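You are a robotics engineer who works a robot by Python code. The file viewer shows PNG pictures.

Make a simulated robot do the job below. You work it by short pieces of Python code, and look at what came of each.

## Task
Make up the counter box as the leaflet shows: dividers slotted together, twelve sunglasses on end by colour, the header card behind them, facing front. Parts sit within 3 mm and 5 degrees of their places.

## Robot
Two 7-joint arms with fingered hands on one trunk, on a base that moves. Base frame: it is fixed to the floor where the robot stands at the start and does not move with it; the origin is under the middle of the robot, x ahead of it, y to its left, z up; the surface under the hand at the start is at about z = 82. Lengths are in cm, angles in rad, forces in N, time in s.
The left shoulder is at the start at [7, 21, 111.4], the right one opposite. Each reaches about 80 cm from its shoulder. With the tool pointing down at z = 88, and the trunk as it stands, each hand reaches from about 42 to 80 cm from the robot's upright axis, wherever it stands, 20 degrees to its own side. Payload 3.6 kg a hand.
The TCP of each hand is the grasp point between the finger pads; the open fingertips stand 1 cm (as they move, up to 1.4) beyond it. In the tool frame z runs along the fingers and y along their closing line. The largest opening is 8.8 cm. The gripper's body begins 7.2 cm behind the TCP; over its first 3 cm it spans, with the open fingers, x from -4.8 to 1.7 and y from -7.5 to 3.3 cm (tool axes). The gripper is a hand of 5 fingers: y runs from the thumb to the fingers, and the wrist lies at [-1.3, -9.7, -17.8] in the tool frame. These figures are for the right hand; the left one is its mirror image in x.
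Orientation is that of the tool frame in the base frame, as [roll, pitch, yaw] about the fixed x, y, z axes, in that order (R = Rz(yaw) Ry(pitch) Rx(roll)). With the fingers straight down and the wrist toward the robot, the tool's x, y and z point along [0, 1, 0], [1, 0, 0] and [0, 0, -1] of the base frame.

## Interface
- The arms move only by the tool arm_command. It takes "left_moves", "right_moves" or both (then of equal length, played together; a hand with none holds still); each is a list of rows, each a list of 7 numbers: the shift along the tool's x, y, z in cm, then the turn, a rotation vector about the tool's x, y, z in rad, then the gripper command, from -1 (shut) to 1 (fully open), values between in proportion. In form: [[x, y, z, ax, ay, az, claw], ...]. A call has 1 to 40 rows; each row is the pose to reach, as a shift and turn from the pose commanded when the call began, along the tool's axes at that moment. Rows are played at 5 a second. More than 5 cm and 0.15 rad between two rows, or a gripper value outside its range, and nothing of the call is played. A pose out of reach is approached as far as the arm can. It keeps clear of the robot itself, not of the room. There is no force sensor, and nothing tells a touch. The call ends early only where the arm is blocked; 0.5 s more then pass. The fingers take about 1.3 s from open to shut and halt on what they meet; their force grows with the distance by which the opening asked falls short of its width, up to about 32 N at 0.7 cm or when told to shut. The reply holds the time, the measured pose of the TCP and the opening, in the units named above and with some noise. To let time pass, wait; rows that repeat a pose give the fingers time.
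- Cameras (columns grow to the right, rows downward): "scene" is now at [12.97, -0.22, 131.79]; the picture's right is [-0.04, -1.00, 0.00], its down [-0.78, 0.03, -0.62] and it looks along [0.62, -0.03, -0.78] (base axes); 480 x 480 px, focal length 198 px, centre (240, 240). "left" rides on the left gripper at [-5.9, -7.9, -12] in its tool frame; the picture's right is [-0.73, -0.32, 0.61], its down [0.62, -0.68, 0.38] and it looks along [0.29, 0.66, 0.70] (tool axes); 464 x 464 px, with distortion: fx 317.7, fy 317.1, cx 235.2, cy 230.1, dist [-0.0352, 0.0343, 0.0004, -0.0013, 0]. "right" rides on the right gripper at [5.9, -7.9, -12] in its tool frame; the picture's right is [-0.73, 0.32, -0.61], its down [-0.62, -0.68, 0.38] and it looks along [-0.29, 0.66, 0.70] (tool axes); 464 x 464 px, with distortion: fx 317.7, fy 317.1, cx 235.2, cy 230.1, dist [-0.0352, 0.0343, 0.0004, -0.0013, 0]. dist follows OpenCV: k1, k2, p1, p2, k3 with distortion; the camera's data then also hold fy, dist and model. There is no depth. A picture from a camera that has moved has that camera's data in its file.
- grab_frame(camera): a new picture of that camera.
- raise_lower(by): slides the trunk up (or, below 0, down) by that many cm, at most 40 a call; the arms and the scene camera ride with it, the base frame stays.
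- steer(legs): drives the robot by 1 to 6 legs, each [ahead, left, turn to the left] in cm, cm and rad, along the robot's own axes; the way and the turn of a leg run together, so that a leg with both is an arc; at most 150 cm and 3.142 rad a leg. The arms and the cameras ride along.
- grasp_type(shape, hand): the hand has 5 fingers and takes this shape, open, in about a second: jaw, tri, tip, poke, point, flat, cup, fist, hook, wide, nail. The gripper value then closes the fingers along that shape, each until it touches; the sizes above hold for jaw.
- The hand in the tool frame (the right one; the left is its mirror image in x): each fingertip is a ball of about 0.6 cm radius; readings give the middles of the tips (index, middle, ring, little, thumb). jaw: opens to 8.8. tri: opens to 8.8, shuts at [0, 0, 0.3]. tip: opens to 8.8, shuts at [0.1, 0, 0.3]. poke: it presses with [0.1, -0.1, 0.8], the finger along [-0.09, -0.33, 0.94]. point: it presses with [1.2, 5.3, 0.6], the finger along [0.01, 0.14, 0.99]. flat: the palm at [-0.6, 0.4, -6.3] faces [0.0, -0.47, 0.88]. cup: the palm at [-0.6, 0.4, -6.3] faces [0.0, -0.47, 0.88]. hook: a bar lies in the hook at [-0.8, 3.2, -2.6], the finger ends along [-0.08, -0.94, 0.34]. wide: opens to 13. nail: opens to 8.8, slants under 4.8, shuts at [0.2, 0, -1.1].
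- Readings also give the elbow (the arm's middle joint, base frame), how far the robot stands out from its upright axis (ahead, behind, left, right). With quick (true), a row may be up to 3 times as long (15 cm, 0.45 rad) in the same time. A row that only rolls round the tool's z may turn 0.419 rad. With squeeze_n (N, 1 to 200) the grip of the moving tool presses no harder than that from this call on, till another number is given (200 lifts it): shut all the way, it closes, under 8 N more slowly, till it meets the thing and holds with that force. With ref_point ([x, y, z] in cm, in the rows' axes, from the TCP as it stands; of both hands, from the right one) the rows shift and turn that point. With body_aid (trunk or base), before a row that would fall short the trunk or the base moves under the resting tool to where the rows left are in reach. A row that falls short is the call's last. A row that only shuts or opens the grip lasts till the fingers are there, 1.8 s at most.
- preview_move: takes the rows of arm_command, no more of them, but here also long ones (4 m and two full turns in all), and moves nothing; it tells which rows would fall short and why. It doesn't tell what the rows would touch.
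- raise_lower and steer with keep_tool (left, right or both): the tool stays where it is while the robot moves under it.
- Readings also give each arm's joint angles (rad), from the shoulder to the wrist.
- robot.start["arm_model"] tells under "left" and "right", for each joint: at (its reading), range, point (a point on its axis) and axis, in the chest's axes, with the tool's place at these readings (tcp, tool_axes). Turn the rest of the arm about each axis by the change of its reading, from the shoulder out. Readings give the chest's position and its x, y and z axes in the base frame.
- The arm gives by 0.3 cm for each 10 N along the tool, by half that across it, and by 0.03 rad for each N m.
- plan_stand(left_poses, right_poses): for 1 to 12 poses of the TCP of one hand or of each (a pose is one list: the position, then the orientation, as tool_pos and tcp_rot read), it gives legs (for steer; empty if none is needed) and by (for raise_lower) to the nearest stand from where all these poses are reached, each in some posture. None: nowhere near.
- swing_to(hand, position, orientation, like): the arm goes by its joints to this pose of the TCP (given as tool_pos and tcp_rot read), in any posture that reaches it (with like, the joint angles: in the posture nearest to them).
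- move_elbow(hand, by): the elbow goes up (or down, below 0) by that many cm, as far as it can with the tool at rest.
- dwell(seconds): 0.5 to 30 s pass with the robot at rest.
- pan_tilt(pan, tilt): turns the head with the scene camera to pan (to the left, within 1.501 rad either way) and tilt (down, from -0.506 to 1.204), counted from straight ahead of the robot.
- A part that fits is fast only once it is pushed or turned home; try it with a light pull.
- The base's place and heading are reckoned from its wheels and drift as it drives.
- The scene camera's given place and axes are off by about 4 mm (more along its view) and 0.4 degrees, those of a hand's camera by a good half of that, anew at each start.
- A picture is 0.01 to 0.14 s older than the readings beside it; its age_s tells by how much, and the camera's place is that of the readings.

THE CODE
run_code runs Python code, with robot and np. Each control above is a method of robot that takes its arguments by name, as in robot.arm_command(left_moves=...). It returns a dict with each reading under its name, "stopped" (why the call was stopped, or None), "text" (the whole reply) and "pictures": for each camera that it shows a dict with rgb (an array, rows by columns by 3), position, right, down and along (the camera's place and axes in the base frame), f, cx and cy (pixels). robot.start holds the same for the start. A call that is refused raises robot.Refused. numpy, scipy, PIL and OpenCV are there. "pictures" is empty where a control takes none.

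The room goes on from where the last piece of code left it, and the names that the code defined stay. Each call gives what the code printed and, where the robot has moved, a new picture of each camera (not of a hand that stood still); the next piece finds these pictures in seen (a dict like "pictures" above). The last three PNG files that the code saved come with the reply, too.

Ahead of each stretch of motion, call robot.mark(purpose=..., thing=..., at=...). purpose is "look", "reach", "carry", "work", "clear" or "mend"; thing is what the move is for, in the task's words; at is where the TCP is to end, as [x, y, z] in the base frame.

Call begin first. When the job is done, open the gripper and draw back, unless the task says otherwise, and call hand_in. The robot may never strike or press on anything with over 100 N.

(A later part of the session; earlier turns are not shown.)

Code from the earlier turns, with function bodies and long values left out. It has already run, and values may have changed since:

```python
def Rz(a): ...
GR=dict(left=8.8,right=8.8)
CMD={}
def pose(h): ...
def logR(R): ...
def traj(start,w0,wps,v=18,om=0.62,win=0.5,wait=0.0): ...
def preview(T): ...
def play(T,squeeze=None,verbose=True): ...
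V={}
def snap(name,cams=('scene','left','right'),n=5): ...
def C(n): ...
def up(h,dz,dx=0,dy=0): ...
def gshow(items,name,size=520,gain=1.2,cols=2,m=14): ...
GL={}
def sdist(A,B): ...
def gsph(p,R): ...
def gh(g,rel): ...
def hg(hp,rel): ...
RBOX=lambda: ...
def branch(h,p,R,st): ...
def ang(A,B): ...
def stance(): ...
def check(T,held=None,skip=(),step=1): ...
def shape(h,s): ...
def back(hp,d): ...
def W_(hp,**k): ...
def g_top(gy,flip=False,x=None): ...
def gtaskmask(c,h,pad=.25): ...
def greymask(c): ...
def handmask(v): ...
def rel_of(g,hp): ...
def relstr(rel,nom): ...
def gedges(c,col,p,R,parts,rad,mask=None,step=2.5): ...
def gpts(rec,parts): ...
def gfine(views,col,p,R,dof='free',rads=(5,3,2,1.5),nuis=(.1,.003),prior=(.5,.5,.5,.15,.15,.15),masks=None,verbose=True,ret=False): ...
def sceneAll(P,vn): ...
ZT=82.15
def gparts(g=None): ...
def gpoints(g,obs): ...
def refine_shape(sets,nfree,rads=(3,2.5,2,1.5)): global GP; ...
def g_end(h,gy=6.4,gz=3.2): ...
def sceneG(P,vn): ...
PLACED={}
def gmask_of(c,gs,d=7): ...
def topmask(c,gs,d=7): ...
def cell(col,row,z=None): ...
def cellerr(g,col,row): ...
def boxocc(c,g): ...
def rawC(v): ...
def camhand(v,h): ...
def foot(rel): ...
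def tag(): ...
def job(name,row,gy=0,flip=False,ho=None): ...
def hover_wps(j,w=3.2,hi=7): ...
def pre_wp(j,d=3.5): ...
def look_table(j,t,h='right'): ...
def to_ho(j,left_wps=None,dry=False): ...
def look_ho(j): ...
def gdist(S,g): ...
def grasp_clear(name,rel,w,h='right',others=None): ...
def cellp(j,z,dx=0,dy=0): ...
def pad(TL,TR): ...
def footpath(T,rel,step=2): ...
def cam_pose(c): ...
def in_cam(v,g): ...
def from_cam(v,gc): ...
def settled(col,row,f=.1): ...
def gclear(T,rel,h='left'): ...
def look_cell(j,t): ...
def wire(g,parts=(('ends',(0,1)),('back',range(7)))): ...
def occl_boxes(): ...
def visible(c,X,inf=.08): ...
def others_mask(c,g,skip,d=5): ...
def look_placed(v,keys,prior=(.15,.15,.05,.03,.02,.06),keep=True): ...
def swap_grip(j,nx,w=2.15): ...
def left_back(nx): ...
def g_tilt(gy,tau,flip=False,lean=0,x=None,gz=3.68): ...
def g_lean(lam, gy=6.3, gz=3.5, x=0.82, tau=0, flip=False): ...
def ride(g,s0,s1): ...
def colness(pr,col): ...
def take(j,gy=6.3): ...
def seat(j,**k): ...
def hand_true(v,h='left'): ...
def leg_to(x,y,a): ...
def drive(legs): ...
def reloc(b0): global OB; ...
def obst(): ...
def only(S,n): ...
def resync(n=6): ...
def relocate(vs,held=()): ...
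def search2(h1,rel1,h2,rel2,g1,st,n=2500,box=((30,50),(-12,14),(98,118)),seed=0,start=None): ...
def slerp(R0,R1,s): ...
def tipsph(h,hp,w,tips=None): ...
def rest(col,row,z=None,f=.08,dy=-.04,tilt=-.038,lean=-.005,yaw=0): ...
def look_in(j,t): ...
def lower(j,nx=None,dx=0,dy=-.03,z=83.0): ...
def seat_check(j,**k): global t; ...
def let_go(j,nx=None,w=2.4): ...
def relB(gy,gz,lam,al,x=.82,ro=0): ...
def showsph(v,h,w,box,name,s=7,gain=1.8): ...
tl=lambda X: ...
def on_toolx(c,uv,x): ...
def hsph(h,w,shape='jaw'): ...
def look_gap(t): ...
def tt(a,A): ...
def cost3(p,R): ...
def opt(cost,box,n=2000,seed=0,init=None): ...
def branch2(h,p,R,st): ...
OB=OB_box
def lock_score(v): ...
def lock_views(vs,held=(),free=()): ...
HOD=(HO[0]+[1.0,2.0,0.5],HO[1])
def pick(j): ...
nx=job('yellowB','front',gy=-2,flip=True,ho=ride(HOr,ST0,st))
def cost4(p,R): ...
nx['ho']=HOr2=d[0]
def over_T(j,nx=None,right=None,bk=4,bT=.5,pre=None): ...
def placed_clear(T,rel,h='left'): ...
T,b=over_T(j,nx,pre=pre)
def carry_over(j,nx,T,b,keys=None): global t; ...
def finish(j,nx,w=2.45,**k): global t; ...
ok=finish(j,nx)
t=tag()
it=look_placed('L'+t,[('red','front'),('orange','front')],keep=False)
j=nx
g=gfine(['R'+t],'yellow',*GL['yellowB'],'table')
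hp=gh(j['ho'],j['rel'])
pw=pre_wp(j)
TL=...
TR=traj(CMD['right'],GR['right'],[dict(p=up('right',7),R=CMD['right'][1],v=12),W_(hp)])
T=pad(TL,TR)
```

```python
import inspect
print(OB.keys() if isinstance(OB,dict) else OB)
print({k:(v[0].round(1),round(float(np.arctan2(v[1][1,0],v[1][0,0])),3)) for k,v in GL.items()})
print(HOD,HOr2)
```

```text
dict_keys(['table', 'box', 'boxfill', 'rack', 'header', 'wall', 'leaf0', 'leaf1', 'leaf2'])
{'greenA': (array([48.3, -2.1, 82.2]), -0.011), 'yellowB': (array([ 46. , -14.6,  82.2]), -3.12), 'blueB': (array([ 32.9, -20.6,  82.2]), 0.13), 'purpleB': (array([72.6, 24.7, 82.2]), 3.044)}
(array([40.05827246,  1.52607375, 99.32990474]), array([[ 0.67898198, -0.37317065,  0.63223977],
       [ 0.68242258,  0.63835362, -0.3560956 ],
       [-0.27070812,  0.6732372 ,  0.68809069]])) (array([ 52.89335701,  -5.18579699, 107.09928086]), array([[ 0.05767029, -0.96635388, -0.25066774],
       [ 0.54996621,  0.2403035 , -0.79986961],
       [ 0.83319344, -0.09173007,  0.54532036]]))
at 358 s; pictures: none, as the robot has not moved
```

```python
hp=gh(j['ho'],j['rel'])
print(len(T['left']),T['right'][-1][0],hp[0])
robot.mark(purpose='carry',thing=j['thing'],at=hp[0].round(1).tolist())
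play(T)
look_ho(j)
```

```text
23 [ 53.80637708  -7.96896264 110.00160244] [ 53.80637708  -7.96896264 110.00160244]
left at [ 42.52  -5.1  108.68] err [-0.05 -0.18  0.06] [ 0.002  0.    -0.002] w 2.99 q [1.7, 0.07, -2.07, 2.01, 0.2, -1.14, -0.56]
right at [ 53.9   -8.05 109.86] err [ 0.09 -0.08 -0.14] [0.001 0.003 0.009] w 1.92 q [1.57, 0.82, -1.54, 1.53, 1.68, -1.25, 2.48]
fine yellow [ 52.81  -5.14 106.93] [ 0.625 -0.919  1.237] n [(177, 0.72), (256, 0.91)] med 0.32 sd [0.056 0.044 0.012 0.005 0.002 0.003] nuis [-0.019  0.011 -0.071 -0.001 -0.002 -0.001]
in-hand shift [ 0.04  0.18 -0.09] [-0.001 -0.039 -0.018]
at 364 s; pictures: scene, right, left, a.png
```

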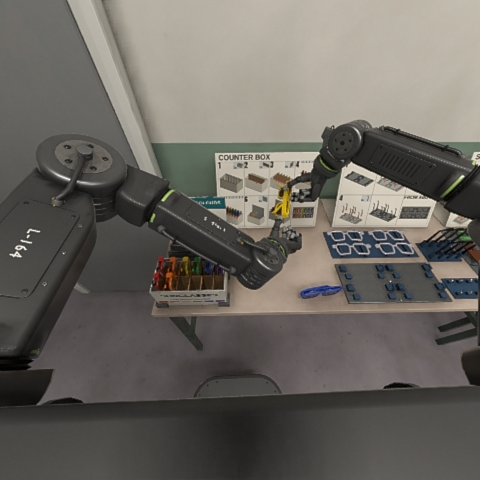

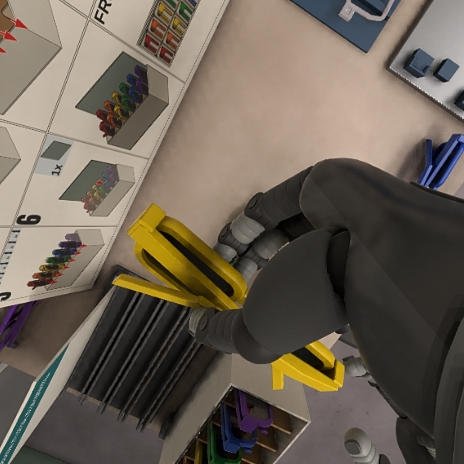

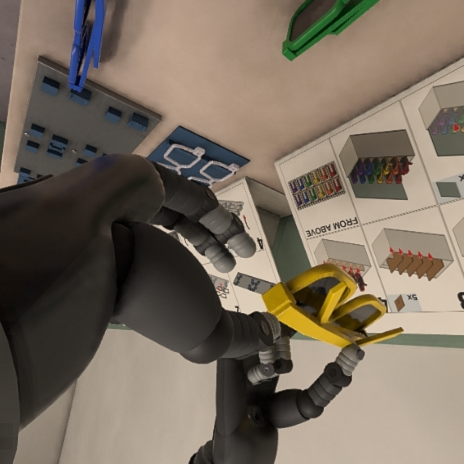

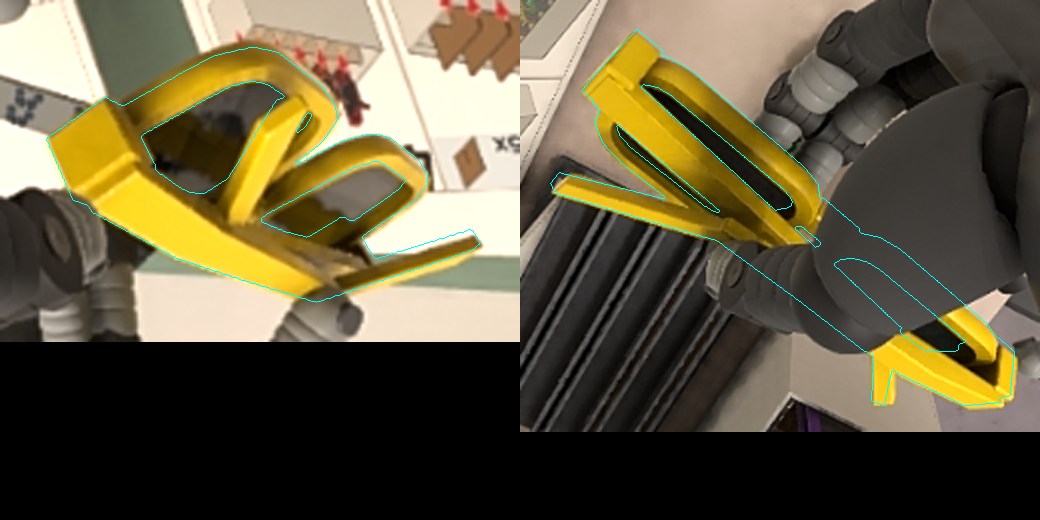

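```python
take(j,6.35)
nx=job('greenA','front',ho=HOD)
print(nx['rel'], grasp_clear('greenA',nx['rel'],3.3))
a=gh(cellp(j,98.6,-.6),j['relL'])
print(CMD['left'][0],a[0],np.linalg.norm(logR(CMD['left'][1].T@a[1])))
gp=gh(GL['greenA'],nx['rel']);print(gp[0],np.linalg.norm(logR(CMD['right'][1].T@gp[1])),branch('right',*gp,stance()),branch('right',*back(gp,7),stance()))
```

```text
left at [ 45.93  -5.88 108.63] err [-0.   -0.07 -0.17] [ 0.003  0.001 -0.002] w 2.99 q [1.68, 0.07, -2.02, 1.88, 0.27, -1.04, -0.68]
left at [ 45.92  -5.9  108.63] err [-0.01 -0.09 -0.17] [-0.     0.002 -0.003] w 0.99 q [1.68, 0.07, -2.02, 1.88, 0.27, -1.04, -0.68]
right at [ 53.9   -8.06 109.86] err [ 0.09 -0.09 -0.14] [0.002 0.002 0.006] w 3.09 q [1.57, 0.82, -1.55, 1.53, 1.68, -1.24, 2.48]
(array([1.12, 0.  , 3.68]), array([[-0.,  1.,  0.],
       [ 1.,  0.,  0.],
       [ 0.,  0., -1.]])) {'greenA': (0.41, 5)}
[ 45.93122299  -5.81320425 108.79507439] [ 34.39238428  23.19670959 111.84      ] 1.9852459516008805
[49.46696481 -2.0716308  85.83      ] 1.9286676937199305 (0.45592805131269776, array([ 1.3917332 ,  0.45917448, -2.10970195,  1.56926781,  0.57025792,
       -0.90780149,  1.74077715]), array([ 29.3509894 , -24.5349006 , 120.75624165])) (0.4272200340337502, array([ 1.55132175,  0.52124397, -2.09050268,  1.72763347,  0.70355552,
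       -0.98649997,  1.67926824]), array([ 29.33528689, -26.26457921, 125.33789985]))
at 368 s; pictures: scene, right, left
```

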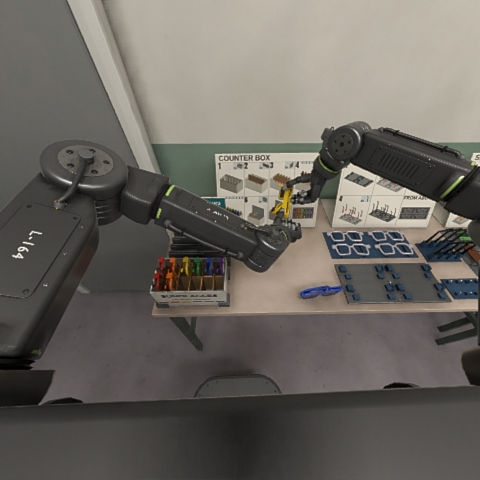

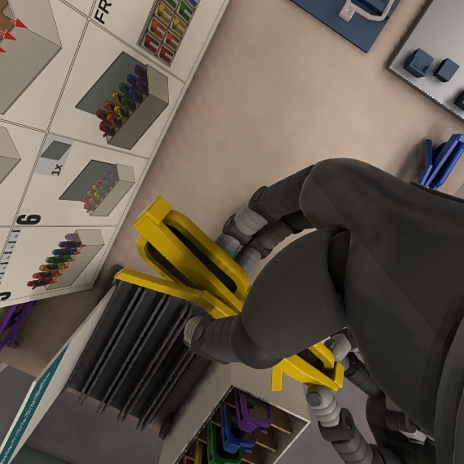

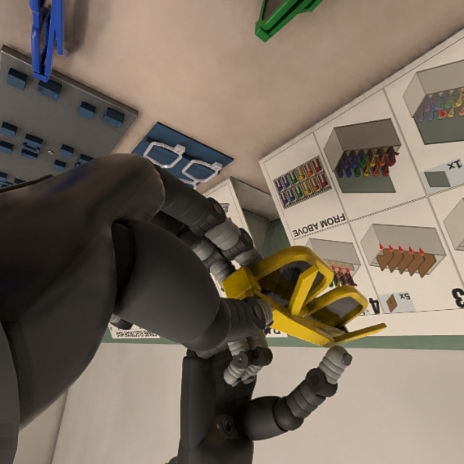

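```python
for bk,bT in((4.5,.6),(5,1.0),(5,1.4)):
    T,b=over_T(j,nx,bk=bk,bT=bT,pre=[dict(p=[36.5,9,111.5],R=slerp(CMD['left'][1],a[1],.5))])
    check(T,held={'left':j['relL']},skip=('boxfill',))
    print(gclear(T,j['relL']));print(placed_clear(T,j['relL']))
footpath(T,j['relL'])
print([np.round(branch('right',*x[:2],stance())[0],2) for x in T['right']])
```

```text
24 rows {'left env': (12.94, 'box:0', 23), 'left margin': (0.21, '', 11), 'right env': (6.28, 'table:0', 22), 'right margin': (0.39, '', 3), 'hands': (3.61, '', 0), 'glasses env': (0.24, 'box:0', 23), 'glasses-other hand': (0.16, '', 0)}
[0.39, 0.46, 1.88, 3.99, 5.48, 6.47, 7.55, 8.92, 10.5, 12.24, 14.03, 15.71, 17.28, 16.66, 16.04, 15.67, 15.63, 15.97, 16.25, 16.34, 16.22, 16.16, 16.14, 16.14]
[19.6, 19.6, 19.2, 18.2, 16.7, 15.2, 13.9, 12.5, 10.7, 8.7, 6.7, 5.4, 4.5, 3.7, 3.4, 3.2, 2.9, 3.5, 3.5, 2.8, 1.9, 1.1, 1.2, 1.1]
25 rows {'left env': (12.94, 'box:0', 23), 'left margin': (0.21, '', 11), 'right env': (6.28, 'table:0', 24), 'right margin': (0.38, '', 6), 'hands': (3.56, '', 0), 'glasses env': (0.24, 'box:0', 23), 'glasses-other hand': (0.13, '', 0)}
[0.41, 0.37, 1.18, 3.19, 6.01, 8.46, 10.35, 11.63, 12.9, 14.35, 15.87, 17.36, 18.77, 20.17, 20.62, 19.91, 19.38, 19.13, 18.85, 18.19, 17.17, 16.47, 16.21, 16.14, 16.14]
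[19.6, 19.6, 19.2, 18.2, 16.7, 15.2, 13.9, 12.5, 10.7, 8.7, 6.7, 5.4, 4.5, 3.7, 3.4, 3.2, 2.9, 3.5, 3.5, 2.8, 1.9, 1.1, 1.2, 1.1, 1.1]
27 rows {'left env': (12.94, 'box:0', 23), 'left margin': (0.21, '', 11), 'right env': (6.28, 'table:0', 26), 'right margin': (0.38, '', 7), 'hands': (3.53, '', 0), 'glasses env': (0.24, 'box:0', 23), 'glasses-other hand': (0.11, '', 0)}
[0.42, 0.38, 0.86, 2.52, 5.01, 7.7, 10.67, 13.31, 15.29, 16.72, 18.03, 19.33, 20.56, 21.77, 23.01, 24.27, 23.61, 23.01, 22.34, 21.29, 19.83, 18.36, 17.13, 16.44, 16.21, 16.14, 16.14]
[19.6, 19.6, 19.2, 18.2, 16.7, 15.2, 13.9, 12.5, 10.7, 8.7, 6.7, 5.4, 4.5, 3.7, 3.4, 3.2, 2.9, 3.5, 3.5, 2.8, 1.9, 1.1, 1.2, 1.1, 1.1, 1.1, 1.1]
[ 59.   -8.  109.5] [ 58.8  -7.4 109.3] [ 57.1  -3.5 107.9] [ 54.2   1.5 106. ] [ 50.7   6.2 104.2] [ 46.8  10.5 102.5] [ 43.6  14.2 100.9] [40.5 17.6 99.5] [37.3 20.5 98.7] [34.3 22.8 98.2] [33.7 23.5 95.9] [33.8 23.5 93.7] [33.9 23.5 93.4] [33.9 23.5 93.4] 
[np.float64(0.43), np.float64(0.42), np.float64(0.42), np.float64(0.41), np.float64(0.4), np.float64(0.4), np.float64(0.39), np.float64(0.38), np.float64(0.38), np.float64(0.39), np.float64(0.39), np.float64(0.4), np.float64(0.41), np.float64(0.41), np.float64(0.42), np.float64(0.42), np.float64(0.43), np.float64(0.43), np.float64(0.43), np.float64(0.43), np.float64(0.43), np.float64(0.43), np.float64(0.43), np.float64(0.43), np.float64(0.45), np.float64(0.46), np.float64(0.46)]
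at 368 s; pictures: none, as the robot has not moved
```

```python
T,b=over_T(j,nx,bk=4.5,bT=.6,pre=[dict(p=[36.5,9,111.5],R=slerp(CMD['left'][1],a[1],.5))])
preview(T)
carry_over(j,nx,T,b,keys=[('orange','front'),('red','front')])
```

```text
24 rows: every row is in reach
left fingertips at the last pose, as now bent (base frame): [[34.1, 22.1, 106.2], [35.7, 22.1, 106.3], [37.0, 23.7, 112.0], [38.0, 23.7, 112.5], [35.0, 24.6, 106.3]]
right fingertips at the last pose, as now bent (base frame): [[51.8, -1.4, 89.0], [51.7, -2.8, 88.9], [48.9, -4.2, 94.1], [48.8, -5.2, 94.6], [47.3, -2.1, 89.0]]
left at [ 35.05  23.12 106.52] err [ 0.14 -0.08 -0.12] [0.003 0.    0.005] w 0.89 q [1.58, 1.09, -1.66, 2.06, 1.96, -0.99, -0.75]
right at [49.51 -2.06 89.21] err [ 0.04  0.01 -0.12] [-0.001 -0.002 -0.002] w 3.18 q [1.44, 0.52, -2.05, 1.68, 0.62, -0.98, 1.68]
L104 [-0.07  0.04  0.05] [-0.001  0.001 -0.002] [101, 140, 101, 118, 101, 101, 140]
fine yellow [ 31.7   22.53 100.28] [1.224 1.178 1.19 ] n [(192, 0.74)] med 0.3 sd [0.018 0.026 0.054 0.002 0.003 0.01 ] nuis []
gfit  foot [-0.05  0.14 11.13] mid [-0.08  0.16 11.13] turn [-0.2 -0.2 -3.4] deg
gfine foot [ 0.04  0.19 10.94] mid [-0.    0.16 10.93] turn [ 0.2 -0.3 -1.9] deg
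[0.8  6.34 3.22] [ 0.006  0.034 -0.004]
fine green [48.44 -2.   82.11] [-0.002 -0.007 -0.014] n [(299, 0.94)] med 0.24 sd [0.017 0.015 0.036 0.004 0.003 0.002] nuis []
greenA moved by [0.09 0.05 0.  ] -0.003
orange front foot [ 0.38 -0.   -0.02] mid [-0.07 -0.01 -0.03] turn [ 0.1 -3.7  1.2] deg
red front foot [ 0.2  -0.05 -0.02] mid [-0.13  0.   -0.03] turn [-0.4 -2.7  1.2] deg
at 375 s; pictures: scene, right, left, a.png
```

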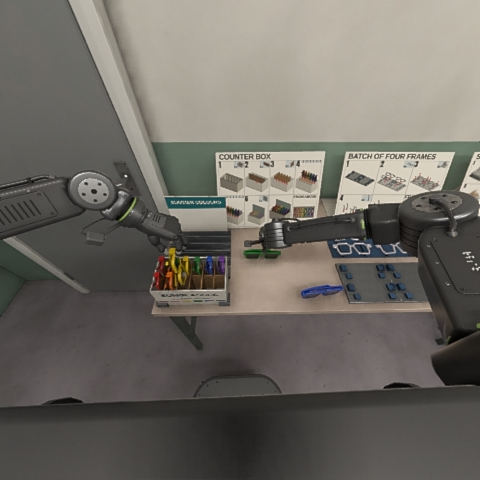

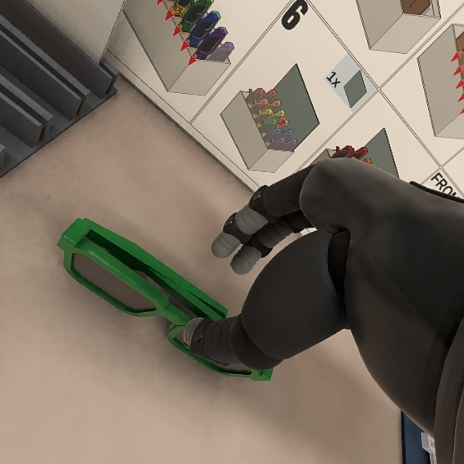

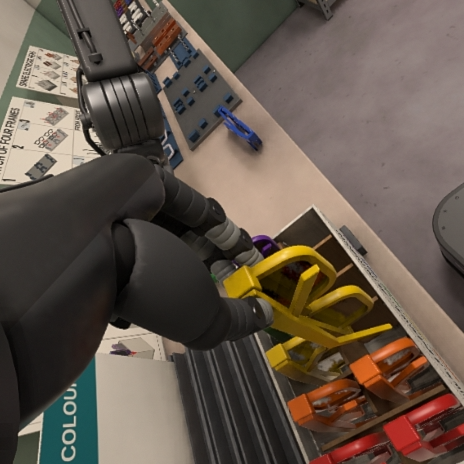

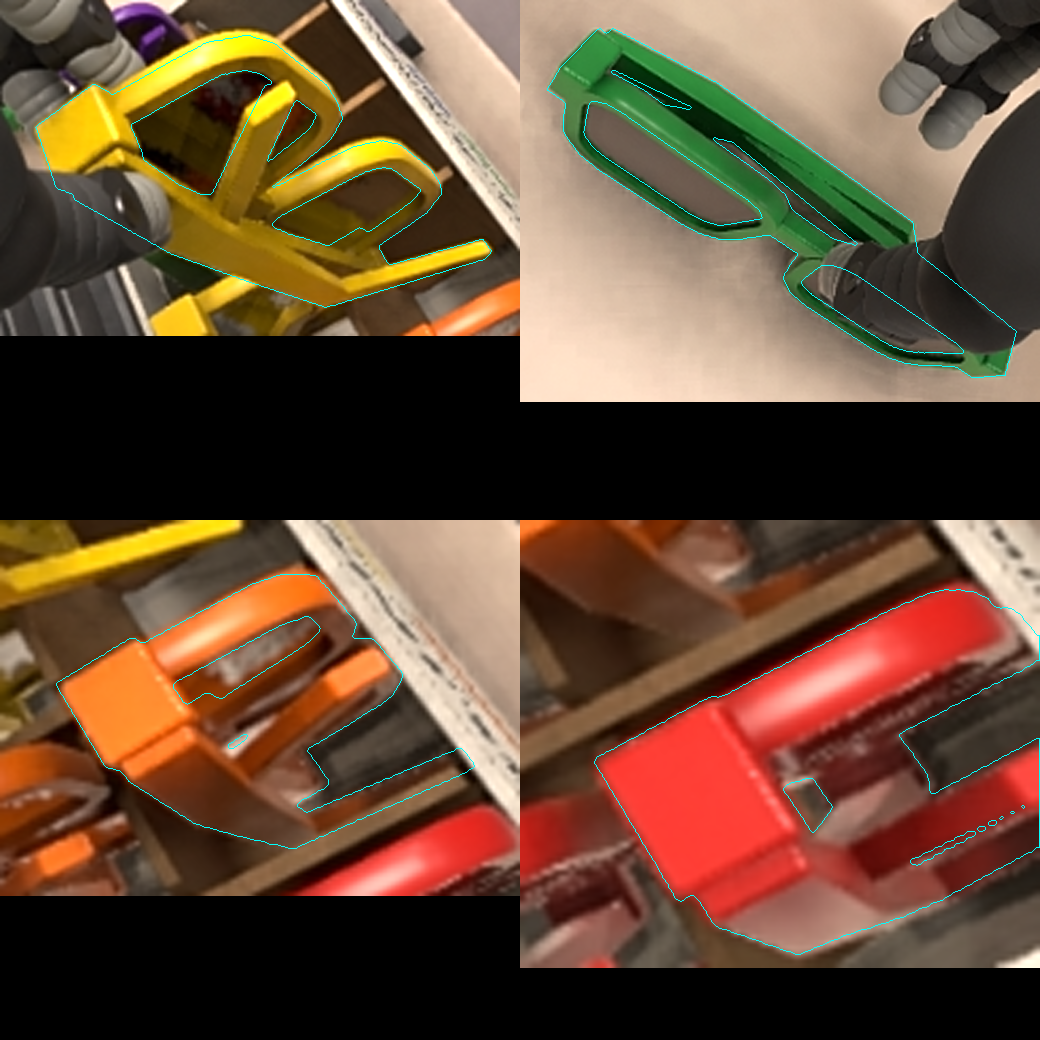

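```python
print(grasp_clear('greenA',nx['rel'],3.3))
ok=finish(j,nx);print(ok)
```

```text
{'greenA': (0.41, 5)}
left at [35.07 23.12 96.34] err [0.11 0.05 0.06] [-0.001  0.004 -0.   ] w 0.97 q [1.35, 1.04, -1.73, 1.96, 1.82, -0.79, -0.85]
right at [49.69 -2.   85.78] err [ 0.13  0.02 -0.05] [-0.001 -0.002  0.001] w 3.18 q [1.36, 0.48, -2.06, 1.57, 0.55, -0.93, 1.71]
L105 [-0.09  0.04 -0.06] [-0.     0.001 -0.001] [169, 169, 169, 154, 169, 169, 169]
unmoved foot [-0.13  0.03  0.61] mid [-0.1   0.05  0.61] turn [-0.2  0.3 -0.3] deg
fine yellow [31.68 22.22 89.99] [1.196 1.223 1.218] n [(116, 0.7)] med 0.38 sd [0.035 0.028 0.043 0.004 0.007 0.011] nuis []
now     foot [-0.07 -0.08  0.62] mid [-0.08 -0.04  0.62] turn [-0.3 -0.1  0.9] deg
left at [34.8  23.14 95.74] err [ 0.12 -0.02  0.05] [-0.002  0.     0.001] w 0.97 q [1.33, 1.06, -1.74, 2.0, 1.76, -0.74, -0.82]
L106 [-0.01 -0.04  0.08] [0.001 0.    0.001] [152, 152, 151, 150, 152, 152, 154]
unmoved foot [ 0.15 -0.11 -0.  ] mid [-0.12 -0.05 -0.01] turn [-0.5 -2.3  1.7] deg
fine yellow [31.64 22.08 89.3 ] [1.146 1.215 1.232] n [(109, 0.75)] med 0.45 sd [0.043 0.029 0.043 0.004 0.008 0.011] nuis []
now     foot [ 0.13 -0.31  0.01] mid [-0.14 -0.14 -0.  ] turn [-1.5 -2.3  1.8] deg
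foot err [ 0.07 -0.28  0.04] [-1.  -0.3  0.1]
False
at 378 s; pictures: scene, right, left, a.png
```

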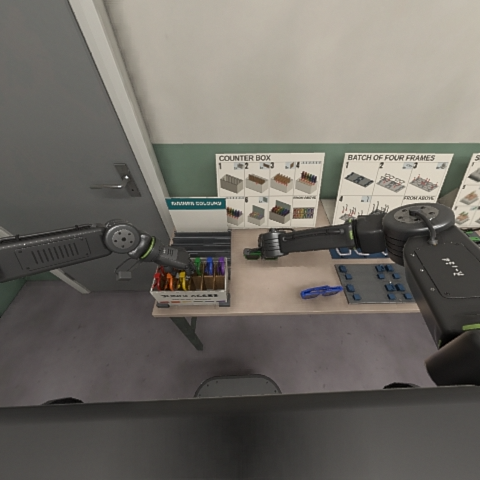

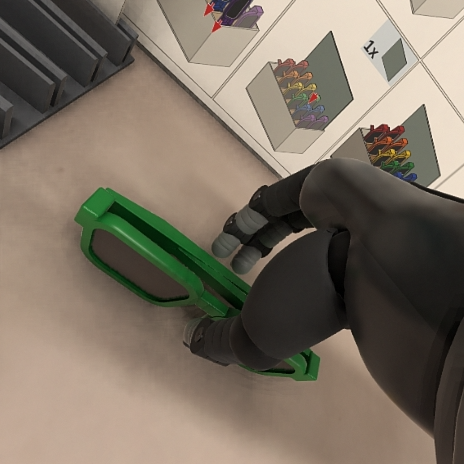

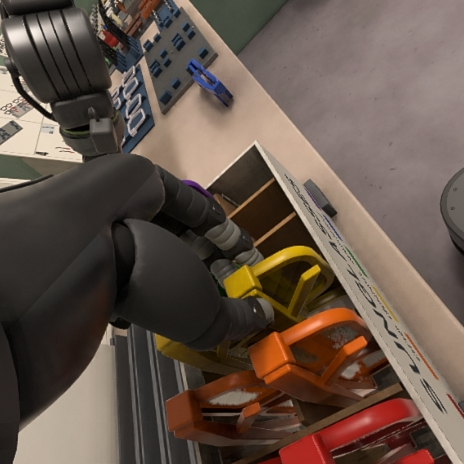

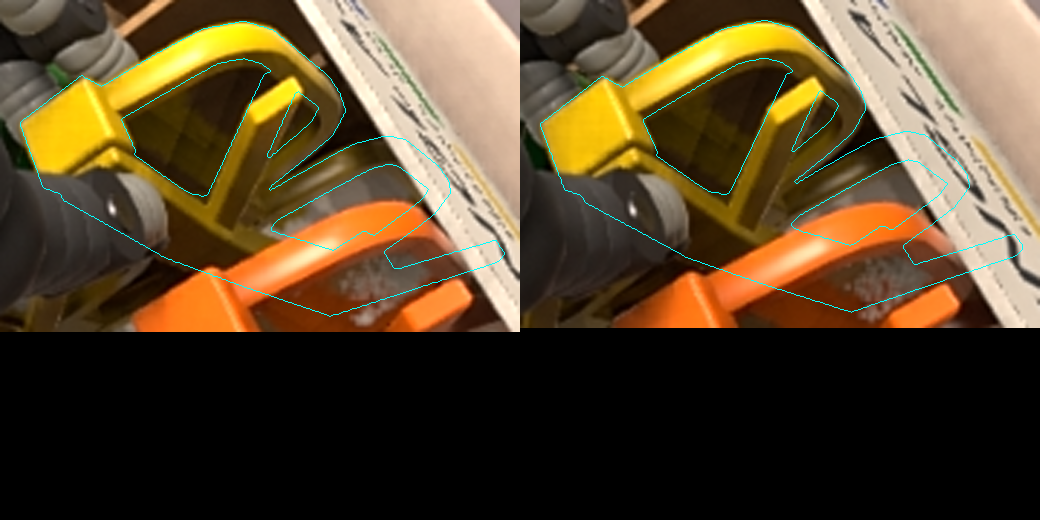

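```python
import cv2
def flow_in_hand(v0,v1,box):
    a=C(v0)['rgb'].astype(np.float32);b=C(v1)['rgb'].astype(np.float32)
    out=[]
    for (u,v) in box:
        A=a[v-9:v+10,u-9:u+10];B=b[v-14:v+15,u-14:u+15]
        A=cv2.resize(A,None,fx=4,fy=4,interpolation=cv2.INTER_CUBIC);B=cv2.resize(B,None,fx=4,fy=4,interpolation=cv2.INTER_CUBIC)
        r=cv2.matchTemplate(B,A,cv2.TM_CCOEFF_NORMED);y,x=np.unravel_index(r.argmax(),r.shape);out.append(((x-20)/4,(y-20)/4,round(float(r.max()),2)))
    return out
pts=[(238,282),(252,290),(300,252),(314,272),(300,295),(325,268)]
print(flow_in_hand('L104','L105',pts));print(flow_in_hand('L105','L106',pts))
gc0=in_cam('L104',hg(pose('left'),j['relL2'])) if False else None
# pose from the full view, carried with the hand
g=hg(hand_true('L106'),rel_of(hg((V['L104']['pose_left']),j['relL2']),V['L104']['pose_left']));print(cellerr(g,'yellow','front'))
print(cellerr(hg(CMD['left'],j['relL2']),'yellow','front'))
```

```text
[(np.float64(0.75), np.float64(-0.5), 0.97), (np.float64(0.75), np.float64(-0.25), 0.98), (np.float64(-0.25), np.float64(0.5), 0.99), (np.float64(0.75), np.float64(0.5), 0.98), (np.float64(1.5), np.float64(-5.0), 0.67), (np.float64(-0.75), np.float64(1.75), 0.74)]
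[(np.float64(0.0), np.float64(-0.25), 0.98), (np.float64(-0.25), np.float64(0.0), 0.99), (np.float64(-0.25), np.float64(-0.25), 1.0), (np.float64(0.0), np.float64(-0.25), 1.0), (np.float64(0.0), np.float64(0.0), 0.98), (np.float64(-4.0), np.float64(2.5), 0.53)]
foot [ 0.24 -0.09  0.09] mid [ 0.01 -0.06  0.09] turn [-0.3 -1.8  0.7] deg
foot [ 0.14  0.01 -0.04] mid [-0.09  0.03 -0.04] turn [-0.2 -1.9  0.8] deg
at 378 s; pictures: none, as the robot has not moved
```

```python
r=let_go(j,nx,w=2.45)
j=nx
print(left_back(j))
T=to_ho(j,left_back(j),dry=True)
preview(T)
```

```text
left at [34.79 23.15 95.72] err [ 0.11 -0.01  0.03] [-0.002  0.     0.003] w 2.5 q [1.33, 1.06, -1.74, 2.0, 1.76, -0.74, -0.82]
right at [49.68 -2.01 85.79] err [ 0.12  0.01 -0.04] [-0.001 -0.002  0.001] w 1.67 q [1.36, 0.48, -2.06, 1.57, 0.55, -0.93, 1.71]
[{'p': array([34.67622025, 23.15548709, 96.68733218]), 'R': array([[ 0.99854311,  0.04683861,  0.02679179],
       [ 0.04704652, -0.99886687, -0.00718287],
       [ 0.026425  ,  0.00843286, -0.99961523]]), 'v': 4, 'w': 2.45}, {'p': array([34.67622025, 23.15548709, 99.18733218]), 'R': array([[ 0.99854311,  0.04683861,  0.02679179],
       [ 0.04704652, -0.99886687, -0.00718287],
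       [ 0.026425  ,  0.00843286, -0.99961523]]), 'v': 10}, {'p': array([ 38.9438155 ,   7.26585518, 107.97486251]), 'R': array([[ 0.63223977, -0.67898198,  0.37317065],
       [-0.3560956 , -0.68242258, -0.63835362],
       [ 0.68809069,  0.27070812, -0.6732372 ]]), 'w': 3.1}]
14 rows {'left env': (2.16, 'box:0', 0), 'left margin': (0.47, '', 4), 'right env': (3.32, 'table:0', 0), 'right margin': (0.46, '', 0), 'hands': (7.67, '', 13), 'glasses env': (0.44, 'table:1', 0), 'glasses-other hand': (2.22, '', 13)}
14 rows: every row is in reach
left fingertips at the last pose, as now bent (base frame): [[37.4, 6.0, 107.7], [38.3, 5.5, 108.7], [39.0, 9.8, 112.4], [39.4, 9.9, 113.4], [40.4, 8.3, 107.2]]
right fingertips at the last pose, as now bent (base frame): [[43.7, 2.4, 101.4], [44.2, 1.5, 100.3], [46.8, -2.6, 103.7], [47.4, -3.5, 103.5], [41.9, -0.1, 101.7]]
at 380 s; pictures: scene, right, left
```

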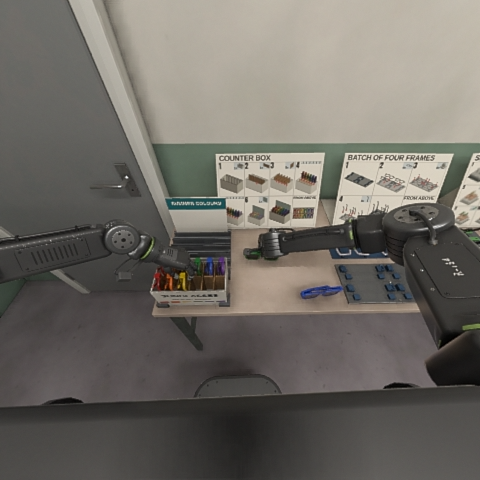

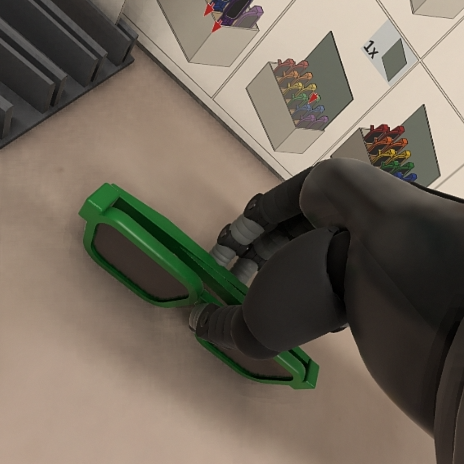

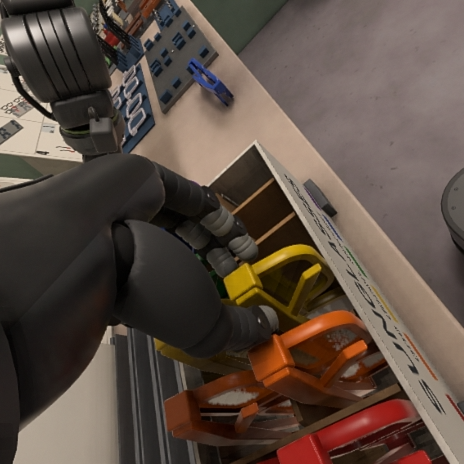

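```python
t=tag();snap(t,('left','right'))
lock_views(['L'+t]);it=look_placed('L'+t,[('yellow','front'),('orange','front')],keep=False)
g0=GL['greenA'];it2=look_table(j,t)
rel=rel_of(GL['greenA'],CMD['right']);print(relstr(rel,j['rel']))
gshow(it+[it2],'a.png',m=12,gain=1.4)
```

```text
L107 [-0.07 -0.05  0.07] [ 0.    -0.001 -0.   ] [145, 145, 144, 144, 145, 145, 145]
yellow front foot [ 0.03 -0.31  0.  ] mid [-0.25 -0.15 -0.  ] turn [-1.3 -2.3  1.3] deg
orange front foot [ 0.48  0.04 -0.01] mid [-0.01  0.04 -0.03] turn [-0.1 -4.1  2.2] deg
fine green [48.24 -1.79 82.2 ] [ 0.001  0.001 -0.072] n [(269, 0.88)] med 0.16 sd [0.014 0.011 0.025 0.003 0.003 0.002] nuis []
greenA moved by [-0.2   0.22  0.  ] -0.059
[ 1.33 -0.14  3.68] turn [0.    0.    0.059]
at 380 s; pictures: a.png
```

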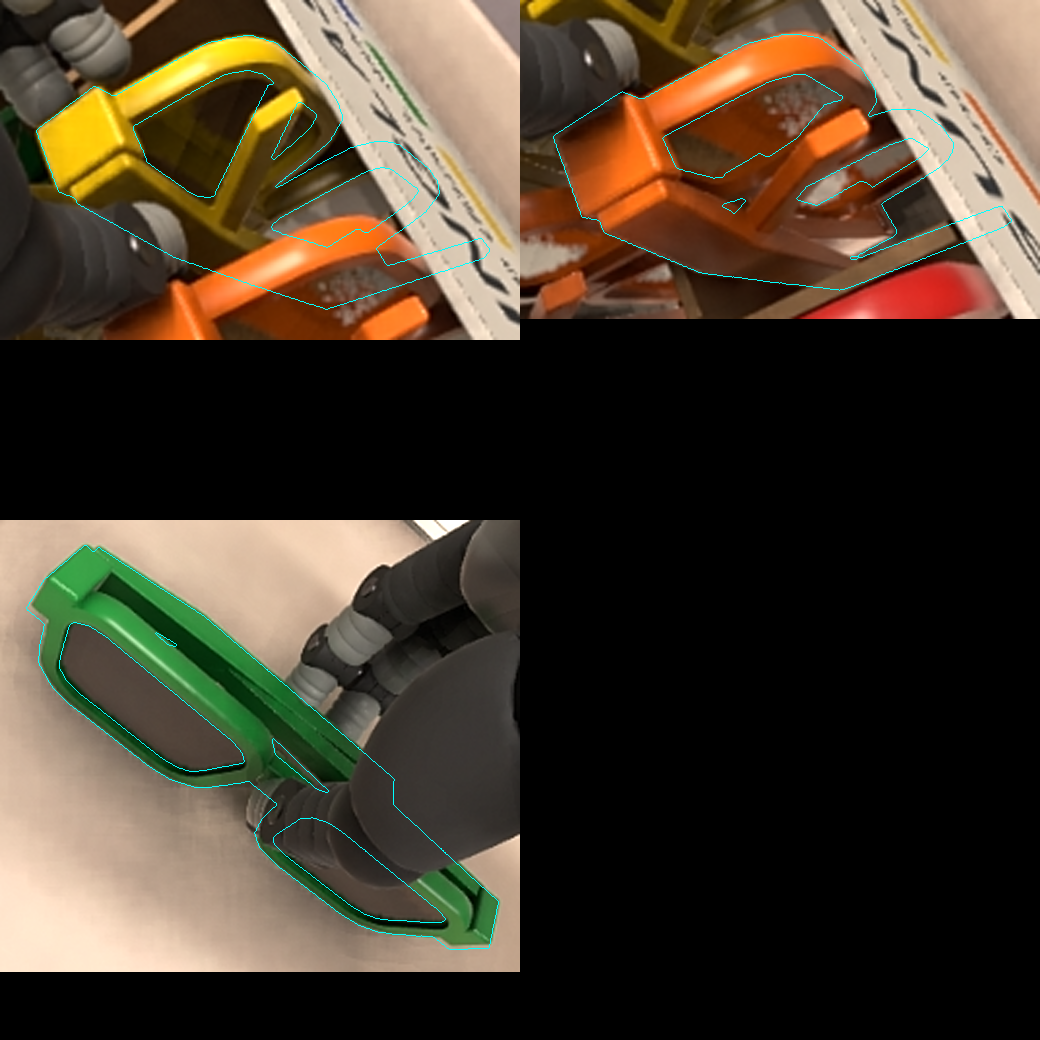

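```python
j['rel']=rel
T=to_ho(j,left_back(j),dry=True)
to_ho(j,left_back(j))
look_ho(j)
```

```text
14 rows {'left env': (2.16, 'box:0', 0), 'left margin': (0.47, '', 4), 'right env': (3.35, 'table:0', 0), 'right margin': (0.46, '', 0), 'hands': (7.69, '', 13), 'glasses env': (0.47, 'table:1', 0), 'glasses-other hand': (2.22, '', 13)}
14 rows {'left env': (2.16, 'box:0', 0), 'left margin': (0.47, '', 4), 'right env': (3.35, 'table:0', 0), 'right margin': (0.46, '', 0), 'hands': (7.69, '', 13), 'glasses env': (0.47, 'table:1', 0), 'glasses-other hand': (2.22, '', 13)}
left at [ 38.99   6.98 107.94] err [ 0.05 -0.29 -0.03] [-0.004  0.004  0.005] w 2.99 q [1.16, 0.77, -1.34, 1.87, 2.23, -0.75, -1.92]
right at [ 43.36   0.9  101.19] err [ 0.02 -0.14 -0.22] [ 0.004 -0.003  0.006] w 1.57 q [1.37, 0.7, -1.65, 1.43, 2.25, -0.97, -0.06]
fine green [40.12  1.26 99.02] [0.641 0.535 0.669] n [(163, 0.71), (229, 0.94)] med 0.28 sd [0.021 0.068 0.035 0.004 0.003 0.004] nuis [-0.05   0.081 -0.164  0.     0.     0.001]
in-hand shift [-0.03 -0.14  0.01] [ 0.009 -0.004  0.03 ]
at 383 s; pictures: scene, right, left, a.png
```

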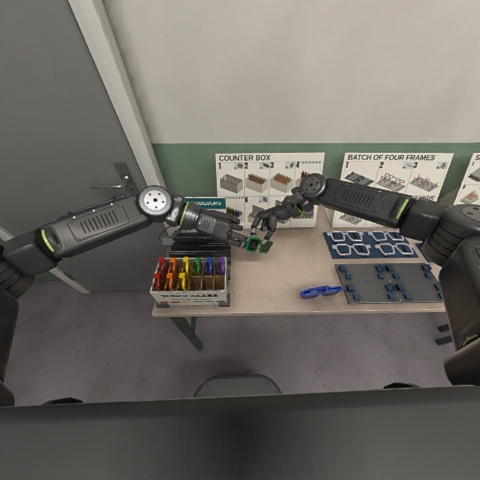

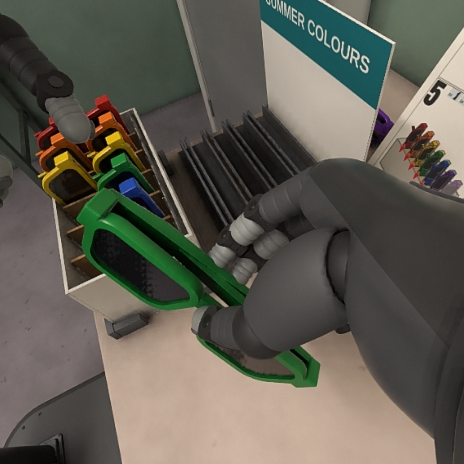

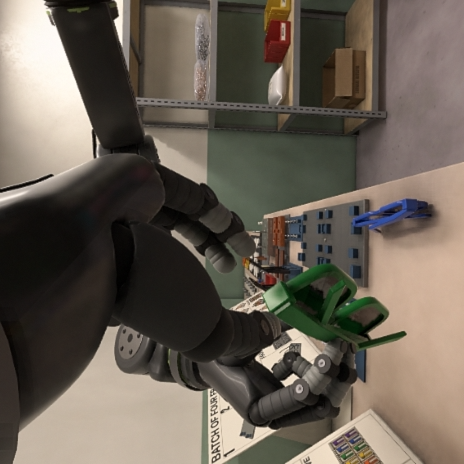

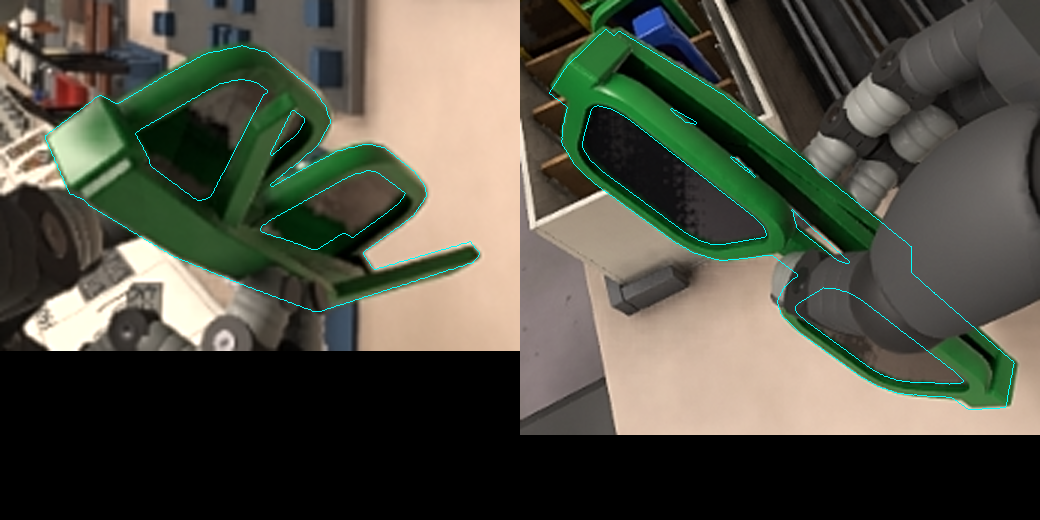

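```python
take(j,6.35)
nx=job('blueB','front',ho=HOD)
a=gh(cellp(j,98.6,-.6),j['relL'])
gp=gh(GL['blueB'],nx['rel']);print(gp[0],branch('right',*gp,stance())[:2],branch('right',*back(gp,7),stance())[:2])
T,b=over_T(j,nx,pre=[dict(p=[35.5,10,111],R=slerp(CMD['left'][1],a[1],.5))])
check(T,held={'left':j['relL']},skip=('boxfill',))
print(gclear(T,j['relL']));print(placed_clear(T,j['relL']));footpath(T,j['relL']);preview(T)
```

```text
left at [ 40.17   4.38 105.26] err [-0.03 -0.17 -0.12] [-0.004 -0.003  0.002] w 2.99 q [1.15, 0.67, -1.38, 1.79, 2.14, -0.7, -1.89]
left at [ 40.16   4.39 105.26] err [-0.04 -0.16 -0.12] [-0.004 -0.003  0.002] w 1.26 q [1.15, 0.67, -1.38, 1.8, 2.14, -0.7, -1.89]
right at [ 43.37   0.84 101.32] err [ 0.03 -0.2  -0.09] [ 0.004 -0.002  0.003] w 3.16 q [1.37, 0.7, -1.65, 1.44, 2.25, -0.97, -0.06]
[ 34.05849614 -20.42781998  85.83      ] (0.39870034544087884, array([ 1.07531178,  1.28835342, -1.90697892,  2.11456965,  0.15502992,
       -0.73989412,  1.46498228])) (0.22659242192173723, array([ 1.65780201,  1.37145054, -2.33372294,  2.28667758,  0.35915807,
       -0.78835931,  1.38086112]))
17 rows {'left env': (12.51, 'box:32', 0), 'left margin': (0.41, '', 8), 'right env': (6.28, 'table:0', 14), 'right margin': (0.26, '', 11), 'hands': (4.09, '', 0), 'glasses env': (0.24, 'box:0', 16), 'glasses-other hand': (0.15, '', 0)}
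[0.22, 0.71, 1.97, 2.92, 3.13, 5.39, 9.6, 14.65, 20.04, 25.33, 28.38, 30.75, 32.01, 32.24, 32.23, 32.22, 32.22]
[8.4, 8.4, 8.5, 8.9, 8.6, 6.5, 5.1, 4.0, 3.2, 3.1, 3.4, 3.4, 2.7, 1.7, 1.0, 1.0, 0.9]
[44.9 -2.9 95.5] [44.7 -2.5 95.6] [42.8  0.5 96.3] [39.7  4.9 97.7] [37.1 10.3 98.3] [34.8 16.3 98.3] [33.7 19.7 97.1] [33.8 19.9 94.4] [33.9 19.9 93.4] 
17 rows: every row is in reach
left fingertips at the last pose, as now bent (base frame): [[34.2, 18.6, 106.3], [35.6, 18.6, 106.3], [37.0, 19.9, 112.0], [38.0, 20.0, 112.5], [34.9, 21.1, 106.4]]
right fingertips at the last pose, as now bent (base frame): [[36.2, -19.4, 88.9], [36.4, -20.9, 88.9], [33.8, -22.6, 93.8], [33.8, -23.5, 94.4], [31.9, -20.8, 88.9]]
at 389 s; pictures: scene, right, left
```

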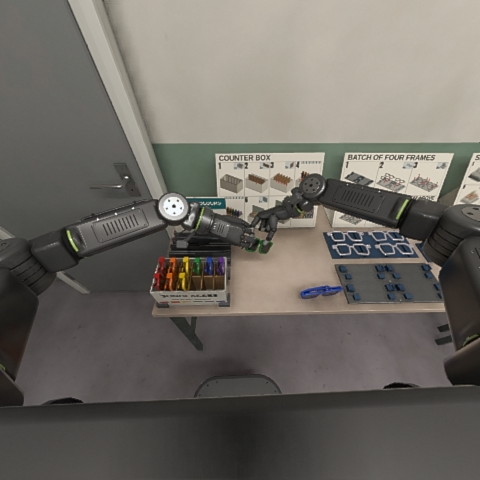

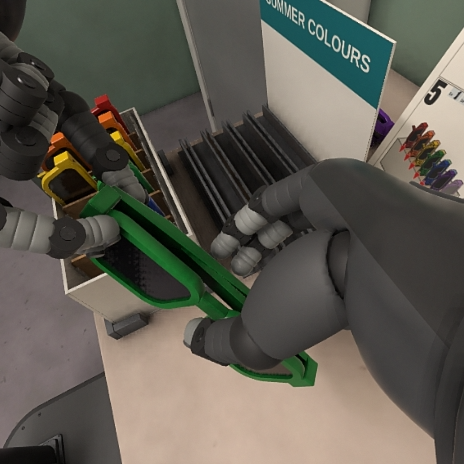

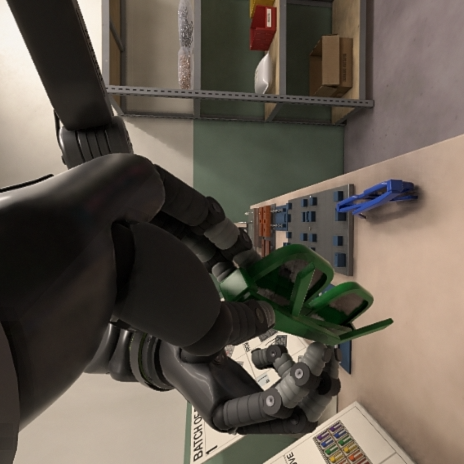

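```python
carry_over(j,nx,T,b,keys=[('yellow','front'),('orange','front')])
print(grasp_clear('blueB',nx['rel'],3.3))
```

```text
left at [ 35.    19.4  106.56] err [ 0.09 -0.2  -0.08] [ 0.004 -0.003  0.001] w 1.32 q [1.64, 0.99, -1.75, 2.06, 1.93, -0.9, -0.66]
right at [ 34.13 -20.6   89.26] err [ 0.07 -0.17 -0.07] [0.004 0.001 0.006] w 3.24 q [1.26, 1.35, -2.03, 2.2, 0.24, -0.75, 1.41]
L109 [-0.03 -0.13  0.01] [0.    0.001 0.001] [131, 107, 78, 114, 131, 131, 131]
fine green [ 31.84  18.56 100.49] [1.152 1.216 1.21 ] n [(164, 0.67)] med 0.41 sd [0.019 0.028 0.059 0.003 0.003 0.01 ] nuis []
gfit  foot [ 0.39 -0.44 11.17] mid [ 0.11 -0.14 11.16] turn [-2.5 -2.3  0.9] deg
gfine foot [ 0.29 -0.34 11.16] mid [ 0.07 -0.1  11.15] turn [-2.  -1.8  1. ] deg
[0.76 6.09 3.28] [ 0.031 -0.017  0.036]
fine blue [ 33.1  -20.45  82.15] [-0.002 -0.007  0.133] n [(254, 0.94)] med 0.22 sd [0.022 0.014 0.042 0.004 0.003 0.003] nuis []
blueB moved by [0.15 0.12 0.  ] 0.003
yellow front foot [ 0.41 -0.29 -0.02] mid [-0.05 -0.16 -0.04] turn [-1.1 -3.8 -0.1] deg
orange front foot [ 0.28 -0.02 -0.02] mid [-0.06  0.01 -0.03] turn [-0.2 -2.8 -0. ] deg
{'blueB': (0.41, 5)}
at 393 s; pictures: scene, right, left, a.png
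```

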